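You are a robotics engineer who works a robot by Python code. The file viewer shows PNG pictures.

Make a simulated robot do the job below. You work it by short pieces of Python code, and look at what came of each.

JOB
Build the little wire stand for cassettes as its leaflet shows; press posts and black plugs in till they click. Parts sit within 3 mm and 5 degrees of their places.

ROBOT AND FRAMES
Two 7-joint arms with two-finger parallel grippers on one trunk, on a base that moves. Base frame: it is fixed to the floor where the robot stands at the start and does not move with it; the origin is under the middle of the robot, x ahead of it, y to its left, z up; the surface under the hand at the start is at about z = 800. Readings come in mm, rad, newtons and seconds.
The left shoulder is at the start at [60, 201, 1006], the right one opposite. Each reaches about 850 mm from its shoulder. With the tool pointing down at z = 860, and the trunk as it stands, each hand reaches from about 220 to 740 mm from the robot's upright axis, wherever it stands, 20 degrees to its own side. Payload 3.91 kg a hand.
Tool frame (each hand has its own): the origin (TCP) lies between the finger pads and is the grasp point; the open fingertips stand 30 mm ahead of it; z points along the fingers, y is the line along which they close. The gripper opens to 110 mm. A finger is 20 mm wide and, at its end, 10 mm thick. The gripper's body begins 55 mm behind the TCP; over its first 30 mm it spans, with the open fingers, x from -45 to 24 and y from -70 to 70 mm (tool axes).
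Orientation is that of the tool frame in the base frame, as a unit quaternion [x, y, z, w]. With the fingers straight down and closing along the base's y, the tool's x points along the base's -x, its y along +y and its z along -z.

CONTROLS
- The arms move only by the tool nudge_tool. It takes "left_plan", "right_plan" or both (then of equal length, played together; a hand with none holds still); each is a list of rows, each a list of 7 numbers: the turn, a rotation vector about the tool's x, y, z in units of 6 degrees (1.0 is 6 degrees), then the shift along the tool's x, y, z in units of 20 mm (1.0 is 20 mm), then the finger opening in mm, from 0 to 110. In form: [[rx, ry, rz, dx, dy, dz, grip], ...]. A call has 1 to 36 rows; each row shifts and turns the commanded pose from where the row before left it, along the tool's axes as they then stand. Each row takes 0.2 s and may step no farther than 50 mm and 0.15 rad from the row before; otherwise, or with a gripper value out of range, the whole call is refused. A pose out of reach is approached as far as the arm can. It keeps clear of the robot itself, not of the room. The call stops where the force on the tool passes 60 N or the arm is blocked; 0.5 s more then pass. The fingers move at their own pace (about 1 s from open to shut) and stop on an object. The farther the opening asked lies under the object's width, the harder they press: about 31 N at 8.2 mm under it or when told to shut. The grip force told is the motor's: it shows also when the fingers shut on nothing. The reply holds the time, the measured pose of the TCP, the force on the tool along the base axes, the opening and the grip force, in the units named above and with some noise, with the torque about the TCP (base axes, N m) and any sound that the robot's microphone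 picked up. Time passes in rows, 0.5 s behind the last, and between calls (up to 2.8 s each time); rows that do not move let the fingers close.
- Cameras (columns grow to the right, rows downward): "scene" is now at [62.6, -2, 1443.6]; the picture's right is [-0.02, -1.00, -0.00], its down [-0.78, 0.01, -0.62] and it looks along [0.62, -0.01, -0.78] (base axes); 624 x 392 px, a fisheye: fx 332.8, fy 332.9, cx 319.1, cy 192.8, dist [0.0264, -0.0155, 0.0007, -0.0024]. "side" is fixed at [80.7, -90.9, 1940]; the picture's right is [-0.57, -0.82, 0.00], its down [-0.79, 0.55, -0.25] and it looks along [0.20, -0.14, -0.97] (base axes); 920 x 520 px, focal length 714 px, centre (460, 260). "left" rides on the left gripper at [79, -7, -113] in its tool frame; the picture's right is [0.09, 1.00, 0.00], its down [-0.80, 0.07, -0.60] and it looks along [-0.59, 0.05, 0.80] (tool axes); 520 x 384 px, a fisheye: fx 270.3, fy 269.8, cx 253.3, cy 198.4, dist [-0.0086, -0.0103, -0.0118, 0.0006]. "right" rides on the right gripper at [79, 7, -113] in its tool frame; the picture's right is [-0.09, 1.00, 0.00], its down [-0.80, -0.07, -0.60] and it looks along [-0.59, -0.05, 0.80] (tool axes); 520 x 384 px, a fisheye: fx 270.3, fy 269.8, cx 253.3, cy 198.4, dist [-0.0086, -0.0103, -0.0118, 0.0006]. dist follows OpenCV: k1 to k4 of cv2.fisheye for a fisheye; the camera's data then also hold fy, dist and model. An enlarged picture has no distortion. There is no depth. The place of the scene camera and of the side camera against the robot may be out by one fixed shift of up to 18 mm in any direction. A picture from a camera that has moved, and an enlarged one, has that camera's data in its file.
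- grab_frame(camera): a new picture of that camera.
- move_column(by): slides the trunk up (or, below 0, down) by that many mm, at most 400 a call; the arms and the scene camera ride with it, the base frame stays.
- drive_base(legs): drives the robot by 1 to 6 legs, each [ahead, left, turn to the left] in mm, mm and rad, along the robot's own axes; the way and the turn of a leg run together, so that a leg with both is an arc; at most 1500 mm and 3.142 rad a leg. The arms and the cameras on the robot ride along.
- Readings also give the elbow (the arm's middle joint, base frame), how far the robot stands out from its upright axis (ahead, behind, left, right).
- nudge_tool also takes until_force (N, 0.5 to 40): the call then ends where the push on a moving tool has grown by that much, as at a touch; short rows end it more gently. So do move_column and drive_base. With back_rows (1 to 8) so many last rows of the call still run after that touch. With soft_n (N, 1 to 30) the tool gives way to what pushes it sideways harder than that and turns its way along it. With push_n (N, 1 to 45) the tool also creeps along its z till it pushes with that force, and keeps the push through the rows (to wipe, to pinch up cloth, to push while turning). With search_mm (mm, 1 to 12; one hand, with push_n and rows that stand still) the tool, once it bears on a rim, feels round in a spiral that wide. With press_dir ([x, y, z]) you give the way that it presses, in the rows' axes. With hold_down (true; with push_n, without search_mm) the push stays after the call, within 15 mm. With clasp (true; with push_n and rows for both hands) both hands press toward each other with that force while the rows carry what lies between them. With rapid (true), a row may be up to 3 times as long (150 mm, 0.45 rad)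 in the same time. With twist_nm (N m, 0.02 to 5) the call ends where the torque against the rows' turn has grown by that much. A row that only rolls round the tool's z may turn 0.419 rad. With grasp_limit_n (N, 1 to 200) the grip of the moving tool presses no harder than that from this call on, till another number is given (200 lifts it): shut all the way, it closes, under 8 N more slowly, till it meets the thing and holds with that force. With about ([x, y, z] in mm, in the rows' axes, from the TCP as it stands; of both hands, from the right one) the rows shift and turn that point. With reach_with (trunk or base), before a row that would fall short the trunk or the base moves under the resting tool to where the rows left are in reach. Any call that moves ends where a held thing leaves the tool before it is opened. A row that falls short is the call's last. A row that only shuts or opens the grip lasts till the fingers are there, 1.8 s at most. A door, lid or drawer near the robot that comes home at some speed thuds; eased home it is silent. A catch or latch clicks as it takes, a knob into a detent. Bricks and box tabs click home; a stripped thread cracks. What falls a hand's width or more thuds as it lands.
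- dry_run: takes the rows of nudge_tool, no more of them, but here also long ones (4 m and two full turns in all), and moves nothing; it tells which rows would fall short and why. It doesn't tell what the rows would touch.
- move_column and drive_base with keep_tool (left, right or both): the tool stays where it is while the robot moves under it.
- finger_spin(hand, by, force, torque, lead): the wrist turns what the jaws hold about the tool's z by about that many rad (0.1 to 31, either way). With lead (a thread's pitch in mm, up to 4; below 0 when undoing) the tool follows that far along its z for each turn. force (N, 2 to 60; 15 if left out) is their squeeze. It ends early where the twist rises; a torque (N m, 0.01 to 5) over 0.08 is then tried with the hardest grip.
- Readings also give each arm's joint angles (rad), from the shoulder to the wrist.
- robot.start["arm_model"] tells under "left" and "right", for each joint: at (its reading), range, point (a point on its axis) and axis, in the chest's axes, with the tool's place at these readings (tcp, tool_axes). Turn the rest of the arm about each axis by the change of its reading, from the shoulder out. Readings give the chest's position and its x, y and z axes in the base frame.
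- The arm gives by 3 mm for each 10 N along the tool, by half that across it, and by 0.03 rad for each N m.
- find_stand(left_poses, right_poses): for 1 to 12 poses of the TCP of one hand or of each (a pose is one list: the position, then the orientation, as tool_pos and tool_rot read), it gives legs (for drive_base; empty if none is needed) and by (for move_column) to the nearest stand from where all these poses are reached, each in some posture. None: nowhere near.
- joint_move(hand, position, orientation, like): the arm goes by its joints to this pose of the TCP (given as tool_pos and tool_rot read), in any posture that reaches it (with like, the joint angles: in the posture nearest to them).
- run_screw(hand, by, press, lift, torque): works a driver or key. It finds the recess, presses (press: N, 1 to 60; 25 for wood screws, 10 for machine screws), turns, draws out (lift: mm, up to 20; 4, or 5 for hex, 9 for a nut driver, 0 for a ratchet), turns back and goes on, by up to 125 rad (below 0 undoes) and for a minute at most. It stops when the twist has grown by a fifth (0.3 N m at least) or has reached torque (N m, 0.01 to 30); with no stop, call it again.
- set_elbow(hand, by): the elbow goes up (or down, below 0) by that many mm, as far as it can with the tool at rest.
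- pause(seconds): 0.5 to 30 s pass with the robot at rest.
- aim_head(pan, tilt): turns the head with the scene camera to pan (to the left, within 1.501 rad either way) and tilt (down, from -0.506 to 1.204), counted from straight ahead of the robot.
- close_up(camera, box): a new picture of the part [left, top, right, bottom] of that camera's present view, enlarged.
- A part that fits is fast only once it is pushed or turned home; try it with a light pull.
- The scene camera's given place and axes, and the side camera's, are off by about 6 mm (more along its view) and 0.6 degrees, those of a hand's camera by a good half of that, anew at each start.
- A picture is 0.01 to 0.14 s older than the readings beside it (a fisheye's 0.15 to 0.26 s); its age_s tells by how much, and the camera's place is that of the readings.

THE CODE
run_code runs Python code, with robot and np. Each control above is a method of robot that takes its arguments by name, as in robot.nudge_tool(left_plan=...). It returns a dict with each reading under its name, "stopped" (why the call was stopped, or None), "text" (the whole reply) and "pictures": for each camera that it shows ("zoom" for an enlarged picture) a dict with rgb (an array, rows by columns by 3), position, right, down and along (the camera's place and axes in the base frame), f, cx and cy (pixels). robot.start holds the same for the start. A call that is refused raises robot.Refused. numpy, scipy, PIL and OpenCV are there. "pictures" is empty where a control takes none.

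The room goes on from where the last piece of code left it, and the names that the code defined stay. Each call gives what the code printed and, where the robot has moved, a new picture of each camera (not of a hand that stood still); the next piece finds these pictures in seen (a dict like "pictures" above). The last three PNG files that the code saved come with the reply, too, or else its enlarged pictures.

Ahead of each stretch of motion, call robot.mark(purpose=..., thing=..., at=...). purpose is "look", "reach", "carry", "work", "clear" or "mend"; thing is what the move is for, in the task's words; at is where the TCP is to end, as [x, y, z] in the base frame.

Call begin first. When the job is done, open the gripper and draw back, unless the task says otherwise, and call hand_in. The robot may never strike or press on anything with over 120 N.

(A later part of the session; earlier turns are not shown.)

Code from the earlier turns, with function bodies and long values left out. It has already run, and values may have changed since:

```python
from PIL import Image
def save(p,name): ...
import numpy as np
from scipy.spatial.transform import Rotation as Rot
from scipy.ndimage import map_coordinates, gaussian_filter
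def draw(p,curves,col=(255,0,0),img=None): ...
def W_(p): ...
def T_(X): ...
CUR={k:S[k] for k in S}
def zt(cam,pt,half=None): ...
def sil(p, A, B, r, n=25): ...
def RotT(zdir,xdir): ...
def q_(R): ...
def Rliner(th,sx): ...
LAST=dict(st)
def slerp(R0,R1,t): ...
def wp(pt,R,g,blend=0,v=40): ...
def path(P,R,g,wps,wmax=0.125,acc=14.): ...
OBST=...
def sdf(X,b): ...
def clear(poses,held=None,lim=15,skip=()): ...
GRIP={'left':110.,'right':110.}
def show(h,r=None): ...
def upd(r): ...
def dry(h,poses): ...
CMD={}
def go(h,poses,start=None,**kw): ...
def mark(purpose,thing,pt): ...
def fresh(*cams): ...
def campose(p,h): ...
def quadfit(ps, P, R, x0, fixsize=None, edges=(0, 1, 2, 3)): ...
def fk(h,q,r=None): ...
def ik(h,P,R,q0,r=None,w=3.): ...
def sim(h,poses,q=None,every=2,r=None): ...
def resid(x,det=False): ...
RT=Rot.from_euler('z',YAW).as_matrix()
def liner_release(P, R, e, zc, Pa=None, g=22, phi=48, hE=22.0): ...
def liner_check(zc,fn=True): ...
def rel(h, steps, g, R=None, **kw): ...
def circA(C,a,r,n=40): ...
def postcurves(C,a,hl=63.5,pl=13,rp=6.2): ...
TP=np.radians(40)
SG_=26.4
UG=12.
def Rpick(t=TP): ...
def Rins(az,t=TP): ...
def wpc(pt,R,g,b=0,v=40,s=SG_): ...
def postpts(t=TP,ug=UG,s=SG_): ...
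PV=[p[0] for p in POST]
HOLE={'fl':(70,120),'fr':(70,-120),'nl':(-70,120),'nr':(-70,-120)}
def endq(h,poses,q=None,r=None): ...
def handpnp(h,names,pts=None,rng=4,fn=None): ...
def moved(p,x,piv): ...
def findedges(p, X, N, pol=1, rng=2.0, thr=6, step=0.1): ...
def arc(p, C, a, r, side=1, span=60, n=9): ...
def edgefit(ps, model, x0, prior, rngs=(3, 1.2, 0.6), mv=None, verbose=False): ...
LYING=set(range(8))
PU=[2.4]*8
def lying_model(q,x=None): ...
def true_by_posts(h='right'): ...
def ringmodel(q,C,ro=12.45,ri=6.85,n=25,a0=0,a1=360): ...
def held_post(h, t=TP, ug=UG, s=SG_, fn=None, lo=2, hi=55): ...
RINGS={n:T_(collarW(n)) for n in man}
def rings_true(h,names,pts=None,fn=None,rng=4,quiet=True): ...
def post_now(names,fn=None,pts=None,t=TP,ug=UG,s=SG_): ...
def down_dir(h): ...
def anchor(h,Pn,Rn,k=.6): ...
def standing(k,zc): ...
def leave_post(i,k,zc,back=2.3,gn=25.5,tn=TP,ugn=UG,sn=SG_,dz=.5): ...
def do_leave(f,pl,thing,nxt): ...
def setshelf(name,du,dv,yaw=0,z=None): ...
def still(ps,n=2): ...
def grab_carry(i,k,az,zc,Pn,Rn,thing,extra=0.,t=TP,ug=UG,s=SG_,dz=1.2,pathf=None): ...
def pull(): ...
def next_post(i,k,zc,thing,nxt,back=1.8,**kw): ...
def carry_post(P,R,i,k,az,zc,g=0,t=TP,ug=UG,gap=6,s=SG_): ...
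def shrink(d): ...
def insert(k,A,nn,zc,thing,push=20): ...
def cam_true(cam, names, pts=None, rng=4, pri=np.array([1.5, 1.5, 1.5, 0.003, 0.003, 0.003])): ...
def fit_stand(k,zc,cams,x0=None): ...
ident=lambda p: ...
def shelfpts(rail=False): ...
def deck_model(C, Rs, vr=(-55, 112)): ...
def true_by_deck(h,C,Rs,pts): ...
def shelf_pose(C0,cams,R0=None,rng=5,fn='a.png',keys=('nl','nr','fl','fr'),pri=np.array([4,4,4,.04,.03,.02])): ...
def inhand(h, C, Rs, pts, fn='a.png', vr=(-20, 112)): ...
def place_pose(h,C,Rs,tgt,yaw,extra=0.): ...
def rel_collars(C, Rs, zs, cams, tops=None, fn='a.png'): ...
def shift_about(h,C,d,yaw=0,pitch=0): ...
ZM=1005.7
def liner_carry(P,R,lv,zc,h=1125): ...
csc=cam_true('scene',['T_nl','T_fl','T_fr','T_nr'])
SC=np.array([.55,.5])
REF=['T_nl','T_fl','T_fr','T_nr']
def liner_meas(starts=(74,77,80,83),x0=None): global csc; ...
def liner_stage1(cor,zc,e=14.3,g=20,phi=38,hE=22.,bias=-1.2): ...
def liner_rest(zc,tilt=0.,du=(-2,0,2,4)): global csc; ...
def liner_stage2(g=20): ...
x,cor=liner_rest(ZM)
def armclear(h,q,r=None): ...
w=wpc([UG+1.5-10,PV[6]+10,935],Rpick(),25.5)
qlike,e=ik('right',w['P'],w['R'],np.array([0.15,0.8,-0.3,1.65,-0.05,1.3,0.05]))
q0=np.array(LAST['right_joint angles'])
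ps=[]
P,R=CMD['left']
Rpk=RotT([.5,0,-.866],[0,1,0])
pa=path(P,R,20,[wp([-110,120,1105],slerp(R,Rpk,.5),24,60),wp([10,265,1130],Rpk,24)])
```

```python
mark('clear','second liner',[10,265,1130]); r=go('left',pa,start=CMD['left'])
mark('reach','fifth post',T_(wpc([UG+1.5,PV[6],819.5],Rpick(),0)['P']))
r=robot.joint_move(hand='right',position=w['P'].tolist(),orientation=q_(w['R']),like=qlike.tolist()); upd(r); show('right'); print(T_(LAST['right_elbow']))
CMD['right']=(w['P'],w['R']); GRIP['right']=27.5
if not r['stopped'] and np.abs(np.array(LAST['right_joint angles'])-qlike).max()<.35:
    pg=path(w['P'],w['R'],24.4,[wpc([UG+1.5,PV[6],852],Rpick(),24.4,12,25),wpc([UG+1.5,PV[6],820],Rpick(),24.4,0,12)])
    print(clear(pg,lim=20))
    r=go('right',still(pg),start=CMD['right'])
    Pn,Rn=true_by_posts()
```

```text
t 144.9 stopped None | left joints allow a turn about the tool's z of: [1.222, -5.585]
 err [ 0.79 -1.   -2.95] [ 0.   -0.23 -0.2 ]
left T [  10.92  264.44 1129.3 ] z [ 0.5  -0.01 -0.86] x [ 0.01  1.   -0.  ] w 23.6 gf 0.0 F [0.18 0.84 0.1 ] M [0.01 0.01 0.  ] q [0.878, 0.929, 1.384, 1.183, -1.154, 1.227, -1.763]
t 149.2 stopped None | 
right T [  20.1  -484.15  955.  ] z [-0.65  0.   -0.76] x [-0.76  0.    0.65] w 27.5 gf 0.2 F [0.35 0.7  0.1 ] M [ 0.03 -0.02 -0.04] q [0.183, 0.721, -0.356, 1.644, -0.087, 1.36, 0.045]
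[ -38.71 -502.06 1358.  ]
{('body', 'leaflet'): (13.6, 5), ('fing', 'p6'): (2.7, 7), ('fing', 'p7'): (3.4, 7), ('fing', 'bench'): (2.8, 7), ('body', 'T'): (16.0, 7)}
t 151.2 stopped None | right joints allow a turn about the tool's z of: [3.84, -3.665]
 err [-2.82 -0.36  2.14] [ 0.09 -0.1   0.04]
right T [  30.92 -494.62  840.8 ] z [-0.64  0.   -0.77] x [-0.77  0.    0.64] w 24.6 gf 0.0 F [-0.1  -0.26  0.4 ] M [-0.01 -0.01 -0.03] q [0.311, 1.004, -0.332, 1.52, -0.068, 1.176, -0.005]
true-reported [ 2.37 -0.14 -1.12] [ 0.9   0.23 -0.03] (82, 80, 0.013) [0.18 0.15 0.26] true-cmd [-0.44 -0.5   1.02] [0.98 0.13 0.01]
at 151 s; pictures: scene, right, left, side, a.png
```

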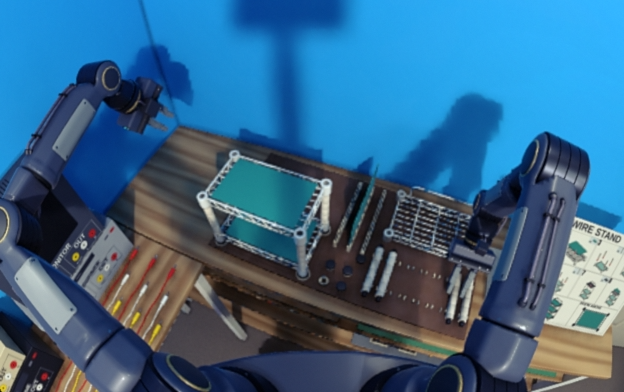

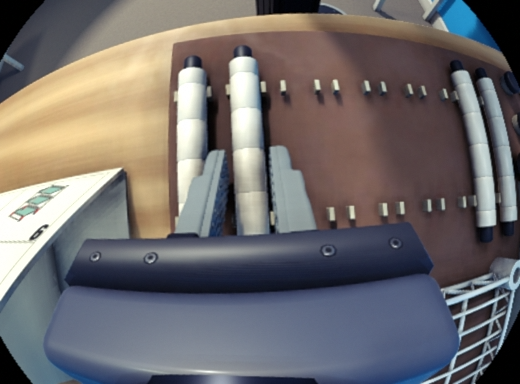

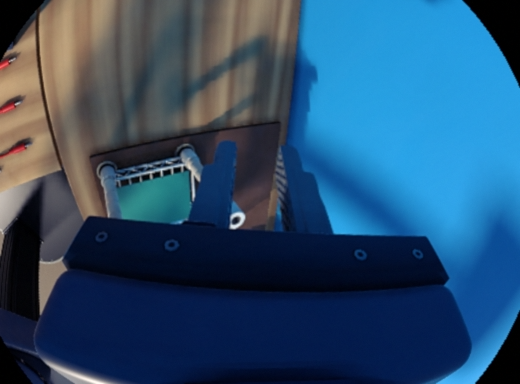

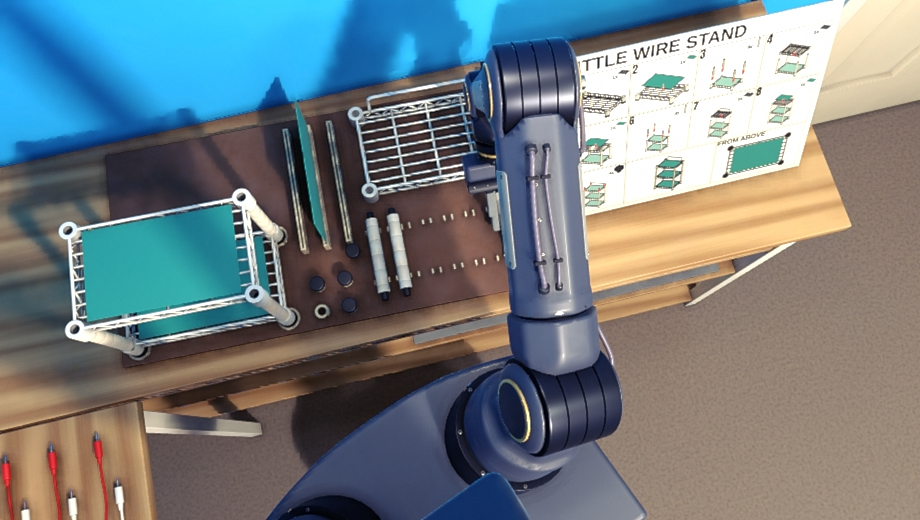

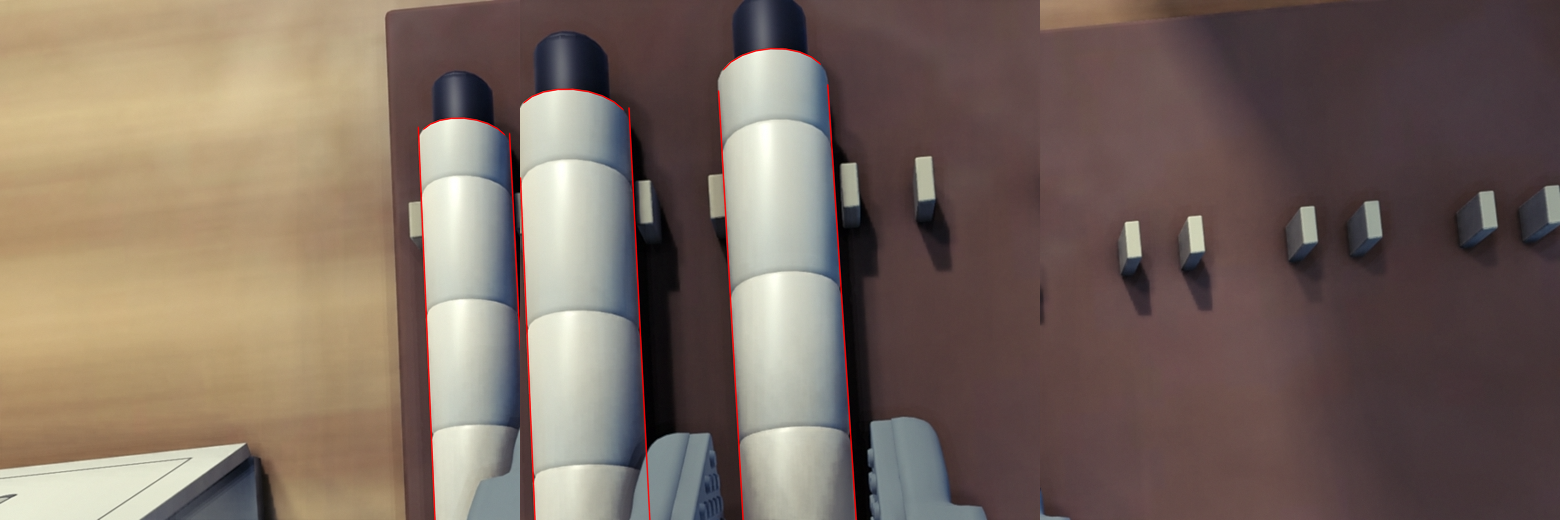

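```python
for k in list(RINGS):
    if k[0] in 'MB': del RINGS[k]
setshelf('S',.55,.55,-.06,ZM)
def carry_post(P,R,i,k,az,zc,g=0,t=TP,ug=UG,gap=6,s=SG_):
    Rp,Ri=Rpick(t),Rins(az,t); hu,hv=HOLE[k]; zh=zc+gap+ug+73.9; s2=s+1.3/np.cos(t); u0=ug+PU[i]-2.4
    app={'fl':(-25,-35),'fr':(-30,-20),'nl':(-20,-30),'nr':(-15,-30)}[k]
    via={'fl':(-40,-270),'fr':(-40,-270),'nl':(-135,-230),'nr':(-70,-265)}[k]
    first=[wpc([u0,PV[i],865],Rp,g,25,22,s=s)] if i!=0 else [wpc([u0,PV[i],850],Rp,g,12,20,s=s),wpc([u0-35,PV[i]-12,945],Rp,g,40,s=s)]
    return path(P,R,g,first+[wpc([via[0],min(via[1],(PV[i]+via[1])/2),zh+10],slerp(Rp,Ri,.6),g,70),wpc([hu+app[0],hv+app[1],zh+25],Ri,g,25),wpc([hu,hv,zh],Ri,g,0,20,s=s2)])
def grab_carry(i,k,az,zc,Pn,thing,extra=0.,t=TP,ug=UG,s=SG_,dz=1.2,test=False):
    w=wpc([ug+PU[i]-2.4,PV[i],817.5+dz],Rpick(t),0,s=s); P0=Pn-[0,0,extra]; R0=CMD['right'][1]
    pc=carry_post(w['P'],w['R'],i,k,az,zc,t=t,ug=ug,gap=6,s=s)
    c=clear(pc[3:],postpts(t,ug,s),15,skip=('p%d'%i,)); w2=wpc([*HOLE[k],zc+ug+59],Rins(az,t),0,s=s)
    d=dry('right',pc+[(w2['P'],w2['R'],0),(w2['P']-50*w2['R'][:,2],w2['R'],0)]); print(len(pc),c,d); print(endq('right',pc))
    if test: return
    if any(v[0]<5 for v in c.values()) or 'every row' not in d: raise Exception('tight')
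    mark('carry',thing,T_(pc[-1][0]))
    r=go('right',[(w['P'],w['R'],GRIP['right']),(w['P'],w['R'],0)]+still(pc),start=(P0,R0))
    LYING.discard(i); OBST.pop('p%d'%i,None); print('elbow',T_(LAST['right_elbow'])); return r
r=grab_carry(6,'fl',35,ZM,Pn,'fifth post')
Pn,Rn,A,nn=post_now(['S_fl','S_fr','S_nl'])
print('hole',HOLE['fl'])
cs=postcurves(A-62.9*nn,nn,62.9,12.4,6.4); Image.fromarray(draw(zt('side',T_(A)+[0,0,130],25),cs)).save('b.png')
```

```text
25 {('held', 'B'): (8.1, 21)} every row is in reach
(array([-0.76,  1.05,  0.02,  1.15, -1.19,  0.68,  1.28]), np.float64(0.003189434115152298), array([-148., -264., 1360.]))
t 158.0 stopped None | right joints allow a turn about the tool's z of: [2.967, -4.189]
 err [ 1.28 -0.05 -3.23] [-0.48 -0.08 -0.13]
right T [  53.81  109.69 1113.9 ] z [ 0.63  0.43 -0.65] x [-0.53 -0.37 -0.76] w 17.7 gf 30.9 F [-0.04  0.09 -0.3 ] M [-0.    0.03  0.  ] q [-0.761, 1.054, 0.021, 1.152, -1.19, 0.688, 1.281]
elbow [-149.48 -264.5  1359.6 ]
held [ 3.55  7.71 -0.43] [ 8.16 -0.3 ] (121, 116, 0.096) [0.36 0.68 0.06]
right ['S_fl'] true-reported [-0.44  1.59 -0.53] [0.05 0.03 0.01] (34, 31, 0.032) [0.43 0.3  0.35]
shoulder [  77.12  124.59 1018.78] lean deg [6.84 3.95] tip [  78.6   125.44 1006.5 ]
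hole (np.float64(70.6756637061436), np.float64(120.47669617141624))
at 158 s; pictures: scene, right, side, a.png, b.png
```

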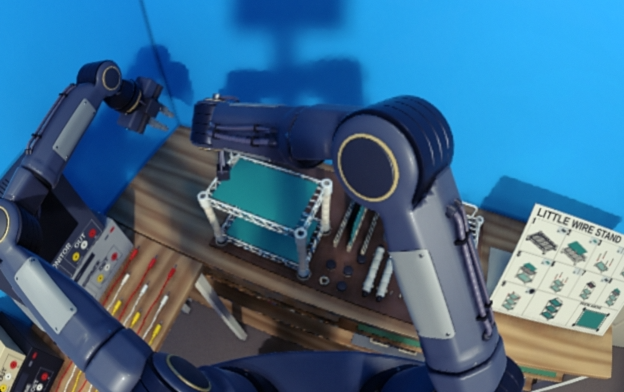

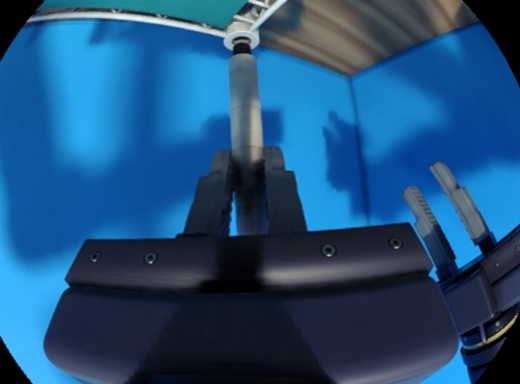

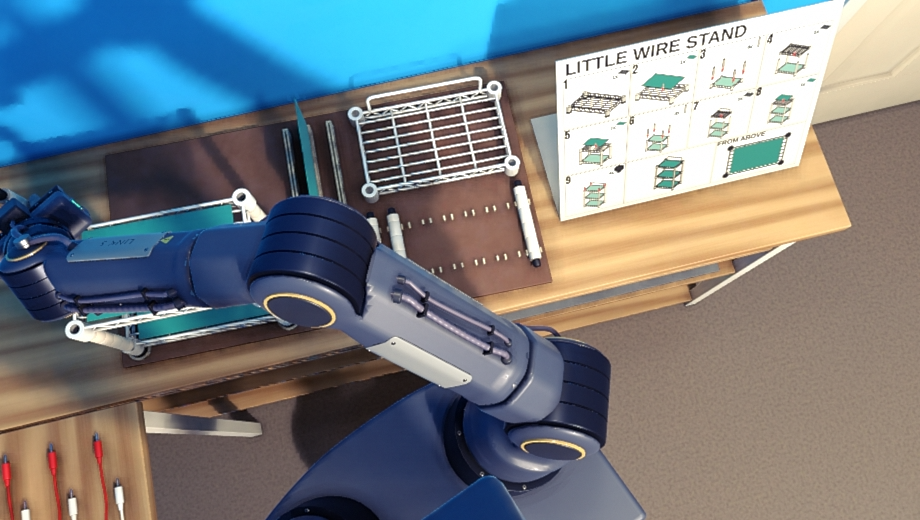

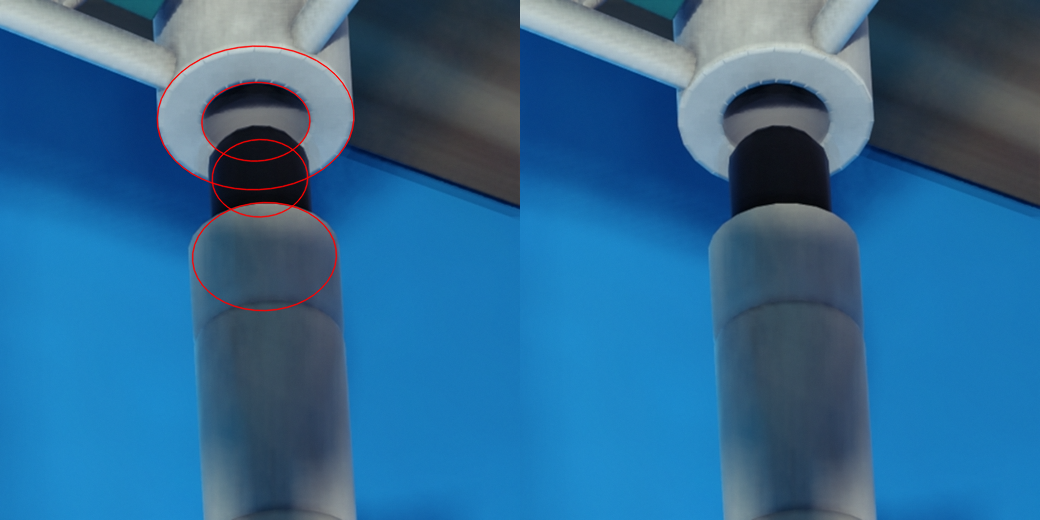

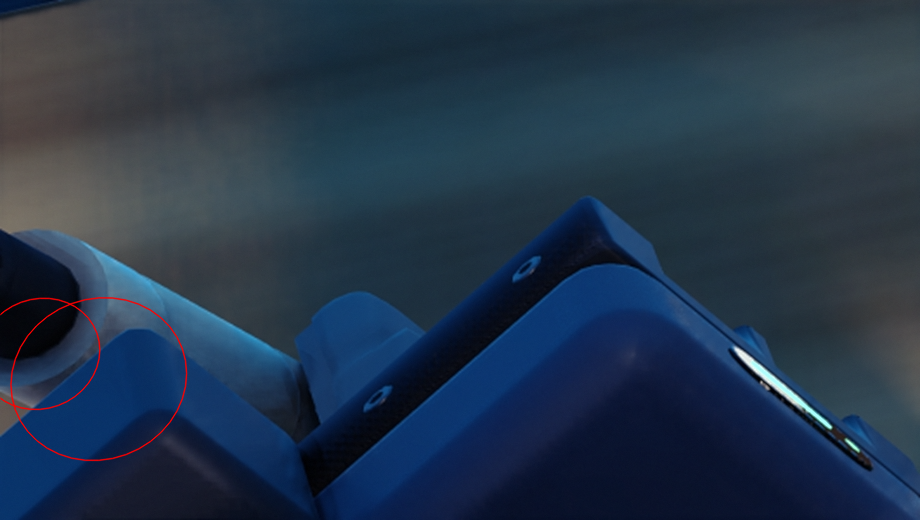

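```python
def usechan(p,w):
    a=np.asarray(p['rgb']).astype(float)@np.array(w,float); p['_g0.8']=gaussian_filter(a,.8); return p
def held_post(h,t=TP,ug=UG,s=SG_,fn=None,lo=2,hi=55):
    P,R=campose(CUR[h],h); n0=np.array([np.cos(t),0,np.sin(t)]); m0=np.array([-np.sin(t),0,np.cos(t)]); S0=np.array([0,0,s])+n0*(ug+60.5)
    S0=S0+n0*1.2*np.tan(t)+m0*1.4
    def geo(x):
        n=n0+x[3]*m0+x[4]*np.array([0,1,0]); n/=np.linalg.norm(n); return S0+x[0]*n0+x[1]*m0+[0,x[2],0],n
    def model(q,x):
        Sx,n=geo(x); A=P+R@Sx; nn=R@n
        m=[(X,N,1) for X,N in sil(q,A-nn*lo,A-nn*min(hi,ug+45),9.5,40)]
        X,e=arc(q,A,nn,9.5,n=15); m.append((X,nn,1)); return m
    ps=[usechan(zt(h,T_(P+R@(S0-n0*d)),40),CH) for d in (5,38)]
    x,st_,sd=edgefit(ps,model,np.zeros(5),np.array([2,.8,.7,.008,.008]),rngs=(2,1.,.5))
    print('held',x[:3],np.degrees(x[3:]),st_,sd[:3])
    return geo(x),ps,model,x
CH=[1,0,0]
Pn,Rn,A,nn=post_now(['S_fl','S_fr','S_nl'])
cs=postcurves(A-62.9*nn,nn,62.9,12.4,6.4); Image.fromarray(draw(zt('side',T_(A)+[0,0,130],25),cs)).save('b.png')
```

```text
held [-1.38 -1.03 -0.04] [0.05 0.06] (132, 132, 0.002) [0.14 0.23 0.03]
right ['S_fl'] true-reported [-0.53  1.53 -0.43] [0.05 0.04 0.01] (34, 31, 0.032) [0.42 0.3  0.36]
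shoulder [  70.76  120.67 1022.83] lean deg [ 0.05 -0.36] tip [  70.77  120.59 1010.43]
at 158 s; pictures: a.png, b.png
```

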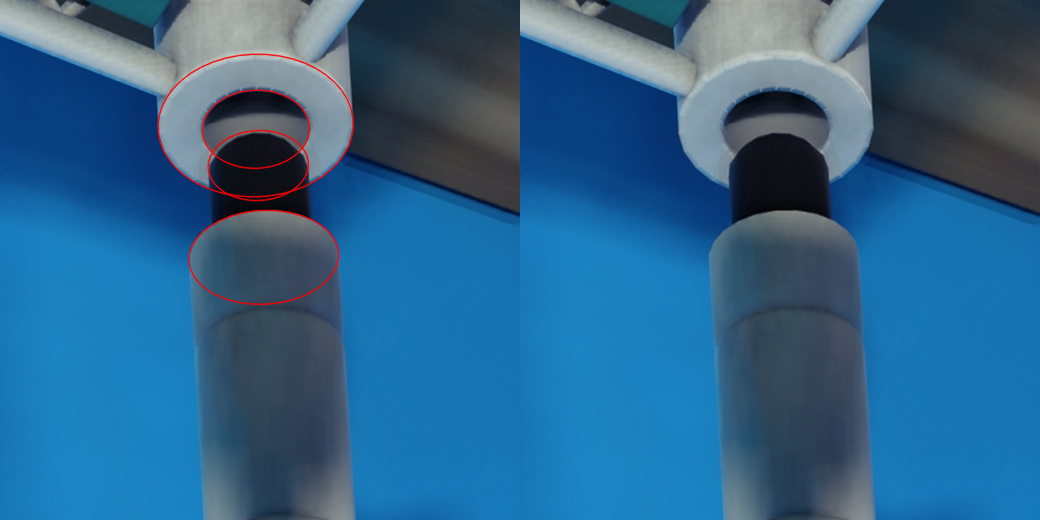

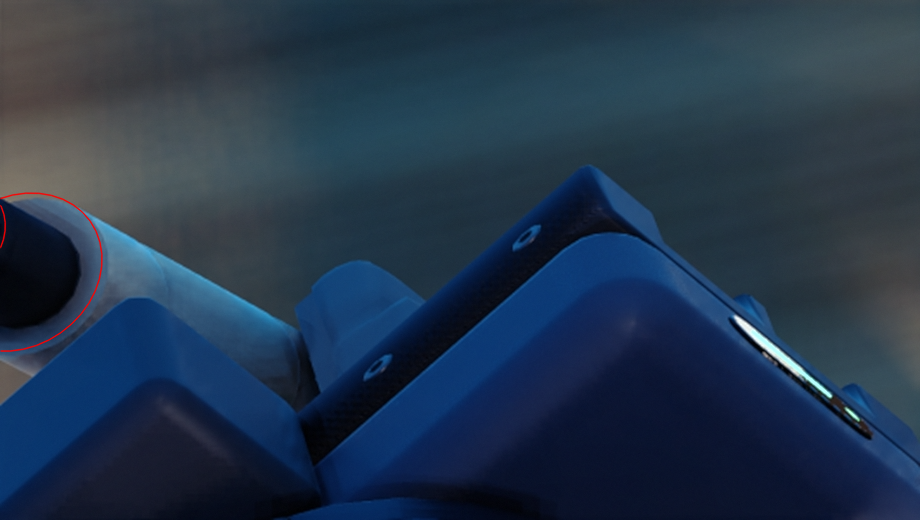

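```python
r=insert('fl',A,nn,ZM,'fifth post')
if 'snap' in r['text']:
    r=pull()
fresh(); q=zt('right',[70.7,120.5,ZM-5],50); save(q,'a.png')
```

```text
corr [-0.06 -0.07 -2.73]
t 158.8 stopped None | right joints allow a turn about the tool's z of: [2.967, -4.363]
right T [  54.31  108.27 1110.3 ] z [ 0.63  0.43 -0.65] x [-0.53 -0.37 -0.76] w 17.7 gf 30.6 F [ 0.29 -0.42 -1.3 ] M [-0.02  0.01 -0.01] q [-0.761, 1.054, 0.016, 1.157, -1.196, 0.681, 1.292]
t 161.5 stopped stopped in row 3 (right hand): it sank and bears again, or is held from two sides; the commanded pose is now the measured one | right joints allow a turn about the tool's z of: [2.967, -4.363] / the right tool went since the first touch: [1.1, 0.4, -12.4] / heard: snap / stopped in row 3 (right hand): it sank and bears again, or is held from two sides; the commanded pose is now the measured one
right T [  54.57  108.93 1094.1 ] z [ 0.64  0.45 -0.62] x [-0.51 -0.36 -0.78] w 17.7 gf 30.9 F [0.83 0.36 0.4 ] M [ 0.06 -0.06 -0.01] q [-0.787, 1.075, -0.045, 1.196, -1.258, 0.618, 1.4]
t 162.3 stopped None | right joints allow a turn about the tool's z of: [2.967, -4.363]
right T [  54.72  109.1  1094.3 ] z [ 0.64  0.45 -0.62] x [-0.51 -0.36 -0.78] w 17.7 gf 31.3 F [-0.46 -0.96 -3.7 ] M [ 0.02 -0.05 -0.03] q [-0.787, 1.075, -0.045, 1.194, -1.257, 0.618, 1.4]
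mean [-0.77 -0.58 -3.04]
at 162 s; pictures: scene, right, side, a.png
```

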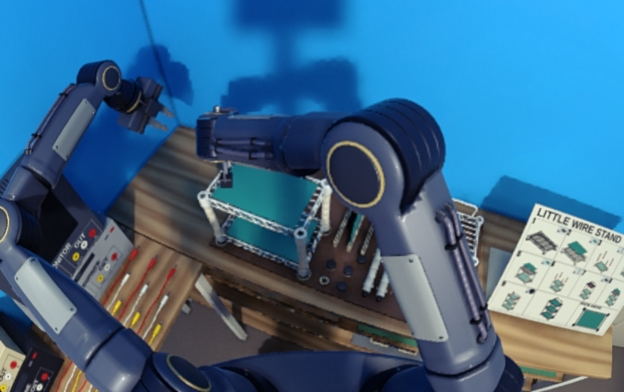

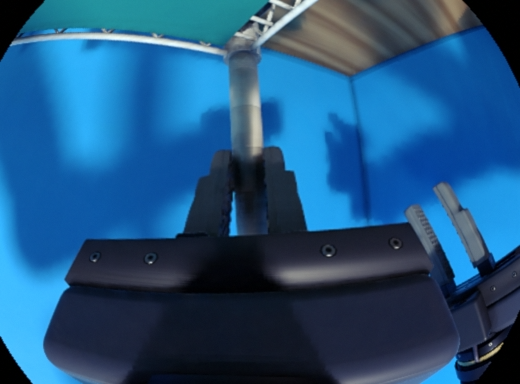

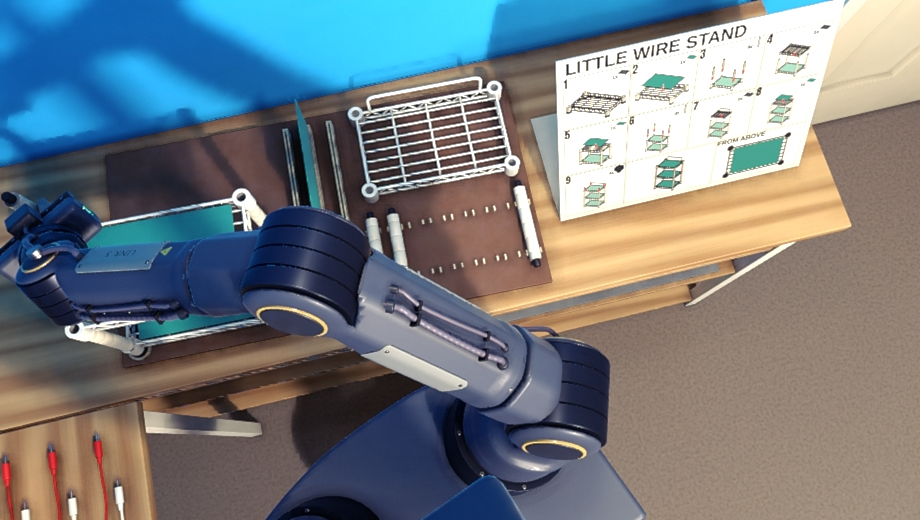

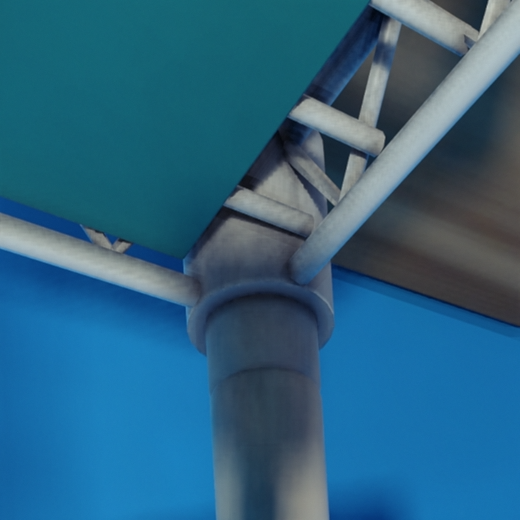

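```python
def leave_post(i,k,zc,back=1.8,gn=25.5,tn=TP,ugn=UG,sn=SG_,dz=2.5):
    P,R=CMD['right']; P1=P-[0,0,back]; Rp=Rpick(tn); u0=ugn+PU[i]-2.4
    first=[(P1,R,0),(P1,R,gn+2)]
    zt_=T_(P1)[2]
    via={'fl':[(-15,-200,zt_+5,.4)],'fr':[(-35,-250,zt_-20,.4)],'nl':[(-140,-60,zt_+10,.15),(-130,-260,zt_,.5)],'nr':[(-90,-260,zt_-20,.4)]}[k]
    ws=[dict(P=P1-R[:,2]*55,R=R,g=gn+2,b=22,v=25)]+[wpc(v[:3],slerp(R,Rp,v[3]),gn+2,60) for v in via]+[wpc([u0-(10 if i else 25),PV[i]+(0 if i in(0,1) else 5)-(12 if i==0 else 0),925],Rp,gn,25,s=sn),wpc([u0,PV[i],850],Rp,gn,10,25,s=sn),wpc([u0,PV[i],817.5+dz],Rp,gn,0,12,s=sn)]
    return first,path(P1,R,gn+2,ws)
def next_post(i,k,zc,thing,nxt,test=False,**kw):
    f,pl=leave_post(i,k,zc,**kw); c=clear(pl[1:],lim=15); print(len(pl),c)
    d=dry('right',f+pl); print(d,endq('right',pl))
    if test: return None,None
    if 'every row' not in d or any(v[0]<(0 if n[1][0] in 'pb' else 4) for n,v in c.items()): raise Exception('check')
    r=do_leave(f,still(pl),thing,nxt); print('elbow',T_(LAST['right_elbow']))
    return true_by_posts()
standing('fl',ZM)
Pn,Rn=next_post(1,'fl',ZM,'fifth post','sixth post')
def stand_now(keys=('nl','nr','fl','fr'),zc=ZM):
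    global csc
    fresh(); csc=cam_true('scene',REF); C,Rs=shelf_pose(W_([SC[0],SC[1],zc]),[('side',ident),('scene',csc)],fn='b.png',keys=keys,pri=np.array([2,2,.3,.002,.002,.01]))
    c=T_(C); SC[:]=c[:2]; setshelf('S',c[0],c[1],np.degrees(Rot.from_matrix(RT.T@Rs).as_rotvec()[2]),zc)
stand_now(('nl','nr','fr'))
```

```text
24 {('fing', 'post_fl_1005'): (10.4, 0), ('fing', 'p0'): (3.5, 22), ('fing', 'p1'): (3.2, 21), ('fing', 'bench'): (2.8, 22)}
every row is in reach (array([ 0.2 ,  1.14,  0.05,  1.41, -0.17,  1.22,  0.47]), np.float64(0.0007144380535391376), array([  28., -446., 1247.]))
t 163.2 stopped None | right joints allow a turn about the tool's z of: [2.967, -4.363]
 err [-0.55  0.93 -2.19] [-0.15 -0.14 -0.06]
right T [  54.02  109.45 1095.9 ] z [ 0.64  0.45 -0.62] x [-0.51 -0.36 -0.78] w 27.4 gf 0.1 F [ 0.16 -0.37  0.1 ] M [-0.01 -0.01  0.02] q [-0.789, 1.075, -0.044, 1.194, -1.257, 0.62, 1.398]
t 169.0 stopped None | right joints allow a turn about the tool's z of: [3.316, -4.014]
 err [-1.64 -0.52  0.85] [ 0.09 -0.07  0.38]
right T [  29.29 -313.83  839.1 ] z [-0.64  0.   -0.77] x [-0.77 -0.    0.64] w 26.2 gf 0.1 F [ 0.22 -0.01  0.4 ] M [-0.03 -0.   -0.01] q [0.192, 1.136, 0.04, 1.412, -0.166, 1.222, 0.461]
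elbow [  27.7  -446.69 1246.5 ]
true-reported [ 0.52 -0.04 -1.58] [ 0.08 -0.02 -0.1 ] (82, 82, 0.003) [0.15 0.08 0.21] true-cmd [-1.12 -0.56 -0.73] [ 0.18 -0.09  0.28]
scene ['T_fr', 'T_nr'] [-0.84 -0.06  0.43] [-0.03 -0.02  0.05] res 0.03
[('side', 'nl'), ('side', 'nr'), ('side', 'fr'), ('scene', 'nl'), ('scene', 'nr'), ('scene', 'fr')] res 0.45 sd [0.18 0.1  0.27] [0.07 0.09 0.05]
shelf [   0.76    1.09 1004.26] rot [ 0.05 -0.05 -0.01]
at 169 s; pictures: scene, right, side, a.png, b.png
```

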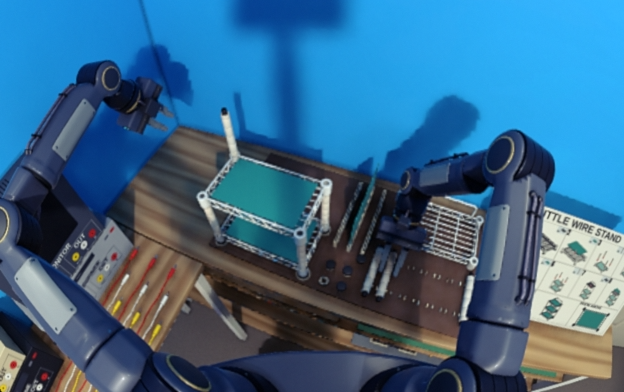

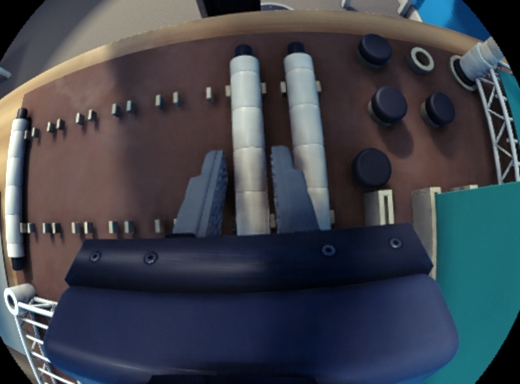

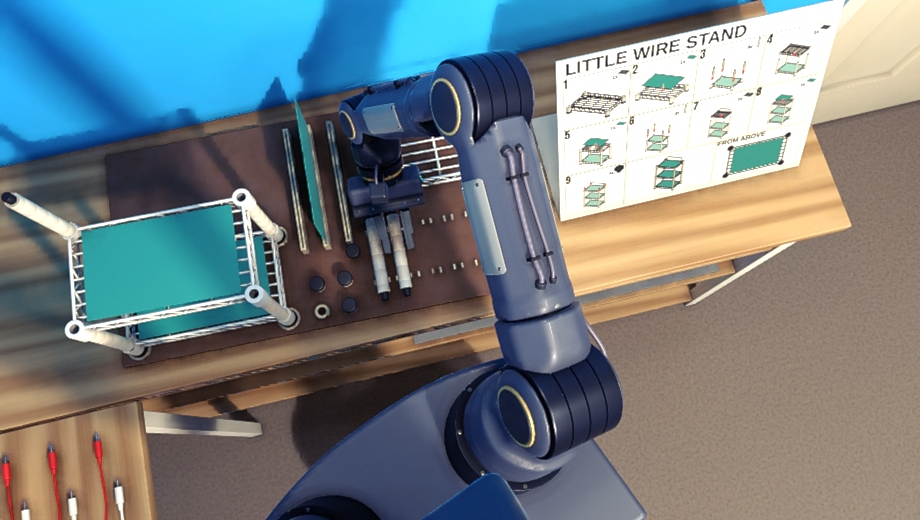

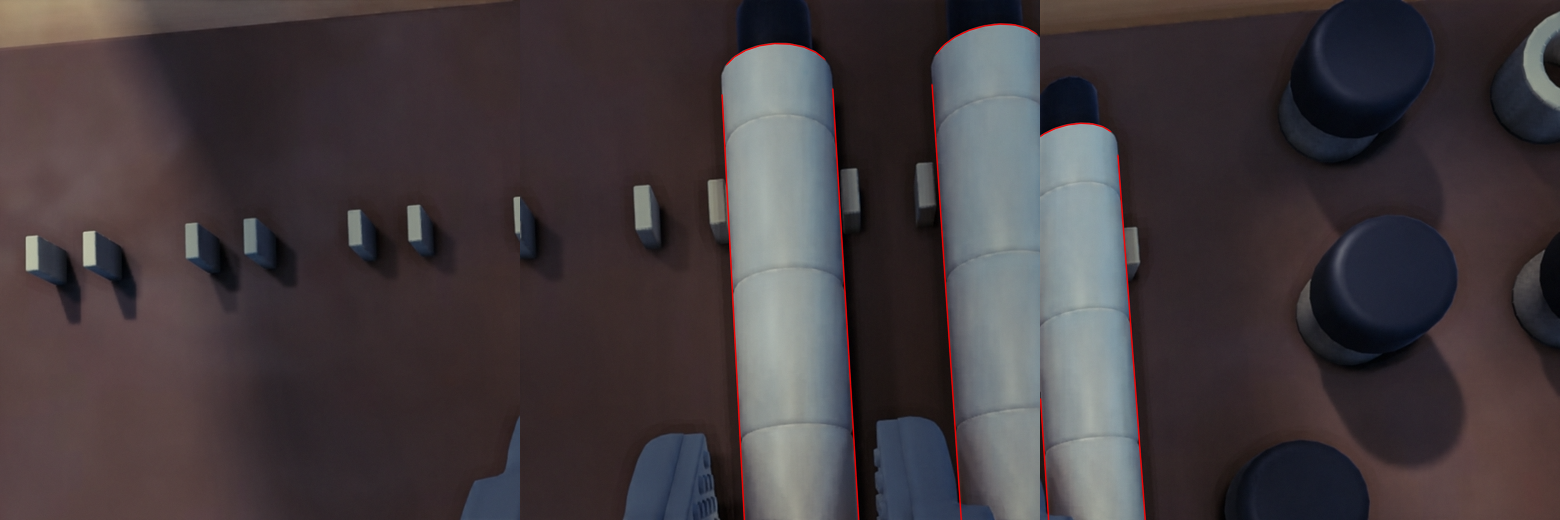

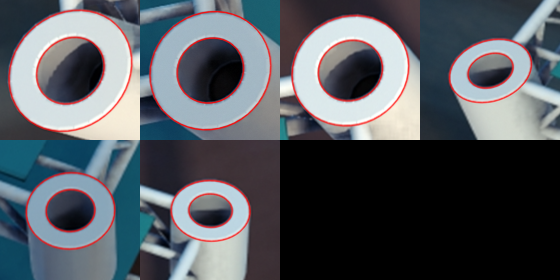

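```python
setshelf('S',.45,.65,-.03,ZM); SC[:]=[.45,.65]
r=grab_carry(1,'fr',30,ZM,Pn,'sixth post')
Pn,Rn,A,nn=post_now(['S_fr','S_nl','S_nr'])
print('hole',HOLE['fr'])
```

```text
19 {('held', 'B'): (8.1, 15)} every row is in reach
(array([-0.45,  0.49,  0.15,  2.01, -1.72,  0.62,  1.78]), np.float64(0.002289531224940691), array([-144., -447., 1439.]))
t 174.9 stopped None | right joints allow a turn about the tool's z of: [1.222, -4.712]
 err [ 2.84  0.58 -1.83] [-0.52  0.14  0.1 ]
right T [  54.38 -128.07 1116.9 ] z [ 0.66  0.38 -0.65] x [-0.56 -0.33 -0.76] w 17.6 gf 31.4 F [ 0.33  0.25 -0.7 ] M [0.01 0.04 0.01] q [-0.478, 0.487, 0.112, 1.991, -1.682, 0.6, 1.745]
elbow [-147.98 -449.82 1438.  ]
held [-0.22  0.54  0.09] [-0.01  0.14] (132, 132, 0.002) [0.14 0.23 0.03]
right ['S_fr'] true-reported [-2.52  1.23  0.65] [ 0.22 -0.53  0.01] (36, 31, 0.037) [0.56 0.32 0.57]
shoulder [  71.81 -117.61 1024.29] lean deg [ 0.31 -0.19] tip [  71.88 -117.65 1011.89]
hole (np.float64(70.3871681469282), np.float64(-119.38665191429187))
at 175 s; pictures: scene, right, side, a.png
```

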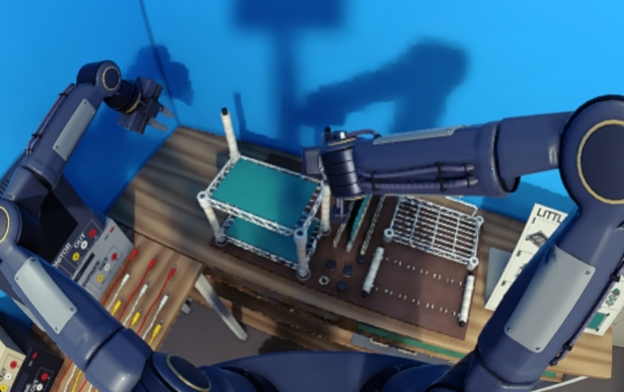

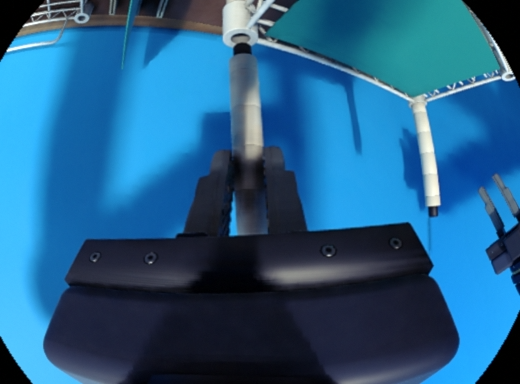

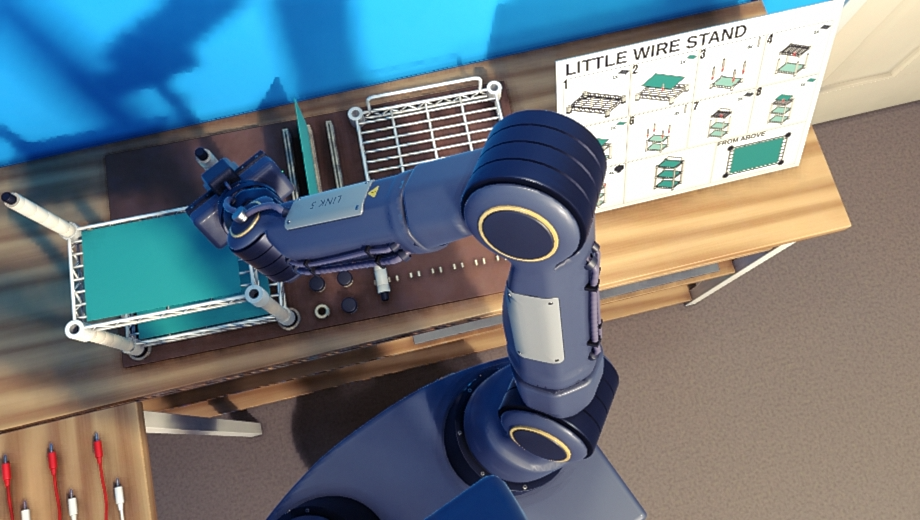

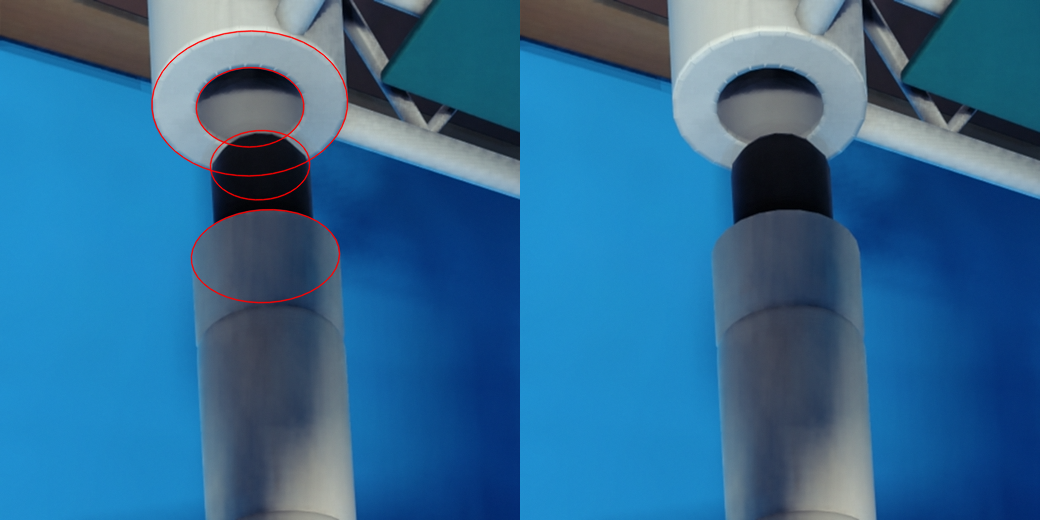

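```python
r=insert('fr',A,nn,ZM,'sixth post')
if 'snap' in r['text']:
    r=pull()
fresh(); q=zt('right',[70.4,-119.4,ZM-5],50); save(q,'a.png')
standing('fr',ZM)
T7=0.; UG7=-12.; S7=22.
next_post(7,'fr',ZM,'','',test=True,tn=T7,ugn=UG7,sn=S7,gn=28,dz=2)
w=wpc([UG7+5.5,PV[7],818.7],Rpick(T7),0,s=S7); f,pl=leave_post(7,'fr',ZM,tn=T7,ugn=UG7,sn=S7,gn=28,dz=2)
for az in (45,60,75):
    pc=carry_post(w['P'],w['R'],7,'nl',az,ZM,t=T7,ug=UG7,s=S7); w2=wpc([*HOLE['nl'],ZM+UG7+59],Rins(az,T7),0,s=S7); tail=[(w2['P'],w2['R'],0),(w2['P']-50*w2['R'][:,2],w2['R'],0)]
    print(az,len(pc),clear(pc[3:]+tail[:1],postpts(T7,UG7,S7),20,skip=('p7',)),dry('right',pl+pc+tail),endq('right',pl+pc+tail[:1]))
```

```text
corr [-0.89 -1.04 -4.19]
t 175.5 stopped None | right joints allow a turn about the tool's z of: [1.222, -4.712]
right T [  53.34 -128.95 1111.1 ] z [ 0.66  0.38 -0.65] x [-0.56 -0.33 -0.76] w 17.6 gf 31.0 F [ 0.31  0.79 -1.  ] M [-0.04 -0.02  0.  ] q [-0.476, 0.49, 0.11, 2.004, -1.709, 0.6, 1.775]
t 178.0 stopped stopped in row 3 (right hand): it sank and bears again, or is held from two sides; the commanded pose is now the measured one | right joints allow a turn about the tool's z of: [1.047, -6.283] / the right tool went since the first touch: [0.2, -0.3, -1.1] / heard: snap / stopped in row 3 (right hand): it sank and bears again, or is held from two sides; the commanded pose is now the measured one
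right T [  52.43 -128.36 1096.2 ] z [ 0.67  0.38 -0.64] x [-0.55 -0.32 -0.77] w 17.6 gf 30.5 F [ 1.22  0.2  -0.3 ] M [ 0.11 -0.07 -0.04] q [-0.469, 0.527, 0.106, 2.028, -1.834, 0.611, 1.906]
t 178.9 stopped None | right joints allow a turn about the tool's z of: [1.222, -6.283]
right T [  54.01 -129.75 1098.4 ] z [ 0.67  0.38 -0.64] x [-0.55 -0.33 -0.77] w 17.6 gf 31.2 F [-0.88  1.04 -2.5 ] M [-0.08 -0.04  0.02] q [-0.473, 0.524, 0.105, 2.023, -1.813, 0.611, 1.881]
mean [ 0.22  0.94 -2.75]
20 {('fing', 'post_fr_1005'): (9.7, 0), ('fing', 'p7'): (4.5, 18), ('fing', 'bench'): (3.5, 18), ('body', 'leaflet'): (14.4, 18)}
every row is in reach (array([ 0.4 ,  0.68, -0.32,  2.17, -0.63,  0.14,  0.39]), np.float64(0.0028762424182892867), array([ -46., -546., 1356.]))
45 25 {('held', 'B'): (-13.9, 22)} right hand would fall short: row 14, 15, 16, 17, 18, 19, 20, 21, 22, 23, 24 (row 14: joint 4 at its end (1 is at the shoulder); short by 41.0 mm and 0.14 rad; another posture of the arm reaches the last pose; with reach_with the robot looks for a place from which the rows are in reach) (array([ 1.65, -1.47,  2.44,  1.65,  0.9 , -0.83,  0.05]), np.float64(0.016403592343110823), array([-387., -180., 1284.]))
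60 26 {('held', 'B'): (-13.9, 23)} right hand would fall short: row 14, 15, 16, 17, 18, 19, 20, 21, 22, 23, 24 (row 14: joint 4 at its end (1 is at the shoulder); short by 39.0 mm and 0.157 rad; another posture of the arm reaches the last pose; with reach_with the robot looks for a place from which the rows are in reach) (array([ 1.7 , -1.47,  2.36,  1.76,  0.4 , -0.96,  0.45]), np.float64(0.015581138060294871), array([-369., -174., 1283.]))
75 26 {('body', 'B'): (-10.9, 23), ('held', 'B'): (-13.9, 23)} right hand would fall short: row 14, 15, 16, 17, 18, 19, 20, 21, 22, 23, 24 (row 14: joint 4 at its end (1 is at the shoulder); short by 11.0 mm and 0.035 rad; another posture of the arm reaches the last pose; with reach_with the robot looks for a place from which the rows are in reach) (array([ 2.1 , -1.24,  2.57,  1.76,  2.86,  1.16, -2.73]), np.float64(30.424947452299318), array([-232., -200., 1333.]))
at 179 s; pictures: scene, right, side, a.png
```

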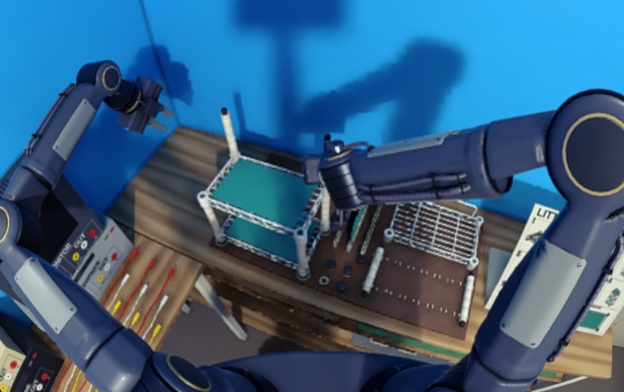

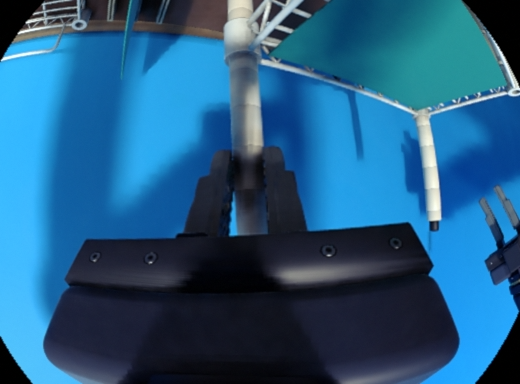

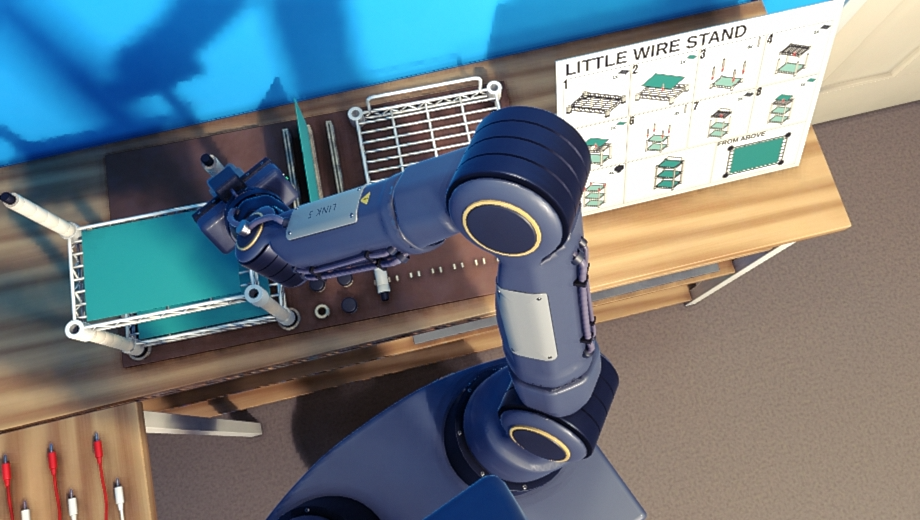

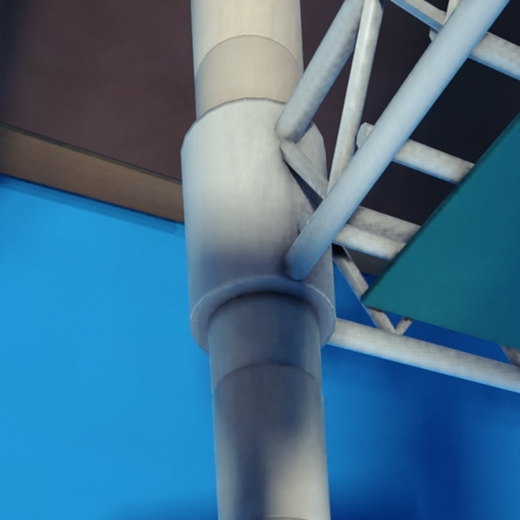

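```python
next_post(0,'fr',ZM,'','',test=True,gn=26)
w=wpc([UG,PV[0],818.7],Rpick(),0); f,pl=leave_post(0,'fr',ZM,gn=26)
def carry_post(P,R,i,k,az,zc,g=0,t=TP,ug=UG,gap=6,s=SG_):
    Rp,Ri=Rpick(t),Rins(az,t); hu,hv=HOLE[k]; zh=zc+gap+ug+73.9; s2=s+1.3/np.cos(t); u0=ug+PU[i]-2.4
    if i==0: ws=[wpc([u0,PV[i],850],Rp,g,12,20,s=s),wpc([u0-30,PV[i]-12,950],Rp,g,40,s=s),wpc([-45,-240,zh-15],slerp(Rp,Ri,.4),g,60),wpc([hu+5,hv-110,zh+25],slerp(Rp,Ri,.85),g,50),wpc([hu,hv-10,zh+25],Ri,g,20),wpc([hu,hv,zh],Ri,g,0,20,s=s2)]
    else: ws=[wpc([u0,PV[i],865],Rp,g,25,22,s=s),wpc([-25,-400,960],slerp(Rp,Ri,.35),g,70,s=s),wpc([-55,-225,zh+15],slerp(Rp,Ri,.85),g,50,s=s),wpc([hu,hv-15,zh+22],Ri,g,20,s=s),wpc([hu,hv,zh],Ri,g,0,20,s=s2)]
    return path(P,R,g,ws)
for az in (40,50):
    pc=carry_post(w['P'],w['R'],0,'nl',az,ZM); w2=wpc([*HOLE['nl'],ZM+UG+59],Rins(az),0); tail=[(w2['P'],w2['R'],0),(w2['P']-50*w2['R'][:,2],w2['R'],0)]
    print(az,len(pc),clear(pc[2:],postpts(),25,skip=('p0',)),dry('right',pl+pc+tail),endq('right',pl+pc+tail[:1]))
f,pl=leave_post(7,'fr',ZM,tn=T7,ugn=UG7,sn=S7,gn=28,dz=2); w=wpc([UG7+5.5,PV[7],818.7],Rpick(T7),0,s=S7)
for az in (80,95,110):
    pc=carry_post(w['P'],w['R'],7,'nr',az,ZM,t=T7,ug=UG7,s=S7); w2=wpc([*HOLE['nr'],ZM+UG7+59],Rins(az,T7),0,s=S7); tail=[(w2['P'],w2['R'],0),(w2['P']-50*w2['R'][:,2],w2['R'],0)]
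    print(az,len(pc),clear(pc[3:],postpts(T7,UG7,S7),25,skip=('p7',)),dry('right',pl+pc+tail),endq('right',pl+pc+tail[:1]))
```

```text
22 {('fing', 'post_fr_1005'): (9.0, 0), ('body', 'L2'): (5.8, 20), ('fing', 'plugs'): (1.8, 20), ('fing', 'p0'): (3.5, 20), ('fing', 'bench'): (2.8, 20), ('fing', 'slots'): (5.8, 20)}
every row is in reach (array([ 0.2 ,  1.19,  0.15,  1.34, -0.23,  1.26,  0.57]), np.float64(0.0007410434333001077), array([  32., -438., 1232.]))
40 21 {('body', 'L2'): (9.7, 0), ('held', 'B'): (8.1, 18)} every row is in reach (array([-0.94,  1.  ,  0.09,  1.43, -1.4 ,  0.74,  1.65]), np.float64(0.00921334058581148), array([-197., -261., 1386.]))
50 22 {('body', 'L2'): (9.3, 0), ('held', 'B'): (8.1, 19)} every row is in reach (array([-0.89,  0.95,  0.07,  1.51, -1.46,  0.57,  1.56]), np.float64(0.016035565444572342), array([-186., -278., 1394.]))
80 21 {('held', 'B'): (7.0, 17)} every row is in reach (array([ 0.57,  1.06,  0.65,  2.4 , -0.86, -0.91, -0.72]), np.float64(0.007501540235564087), array([  18., -560., 1237.]))
95 22 {('held', 'B'): (7.0, 18)} every row is in reach (array([ 1.04,  1.52,  1.19,  2.24, -0.95,  0.  , -0.94]), np.float64(0.011300054552344075), array([ -23., -656., 1052.]))
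110 24 {('held', 'B'): (7.0, 20)} every row is in reach (array([ 1.02,  1.61,  1.31,  2.05, -0.51,  0.46, -1.37]), np.float64(0.004398696641558674), array([ -23., -642., 1025.]))
at 179 s; pictures: scene, side
```

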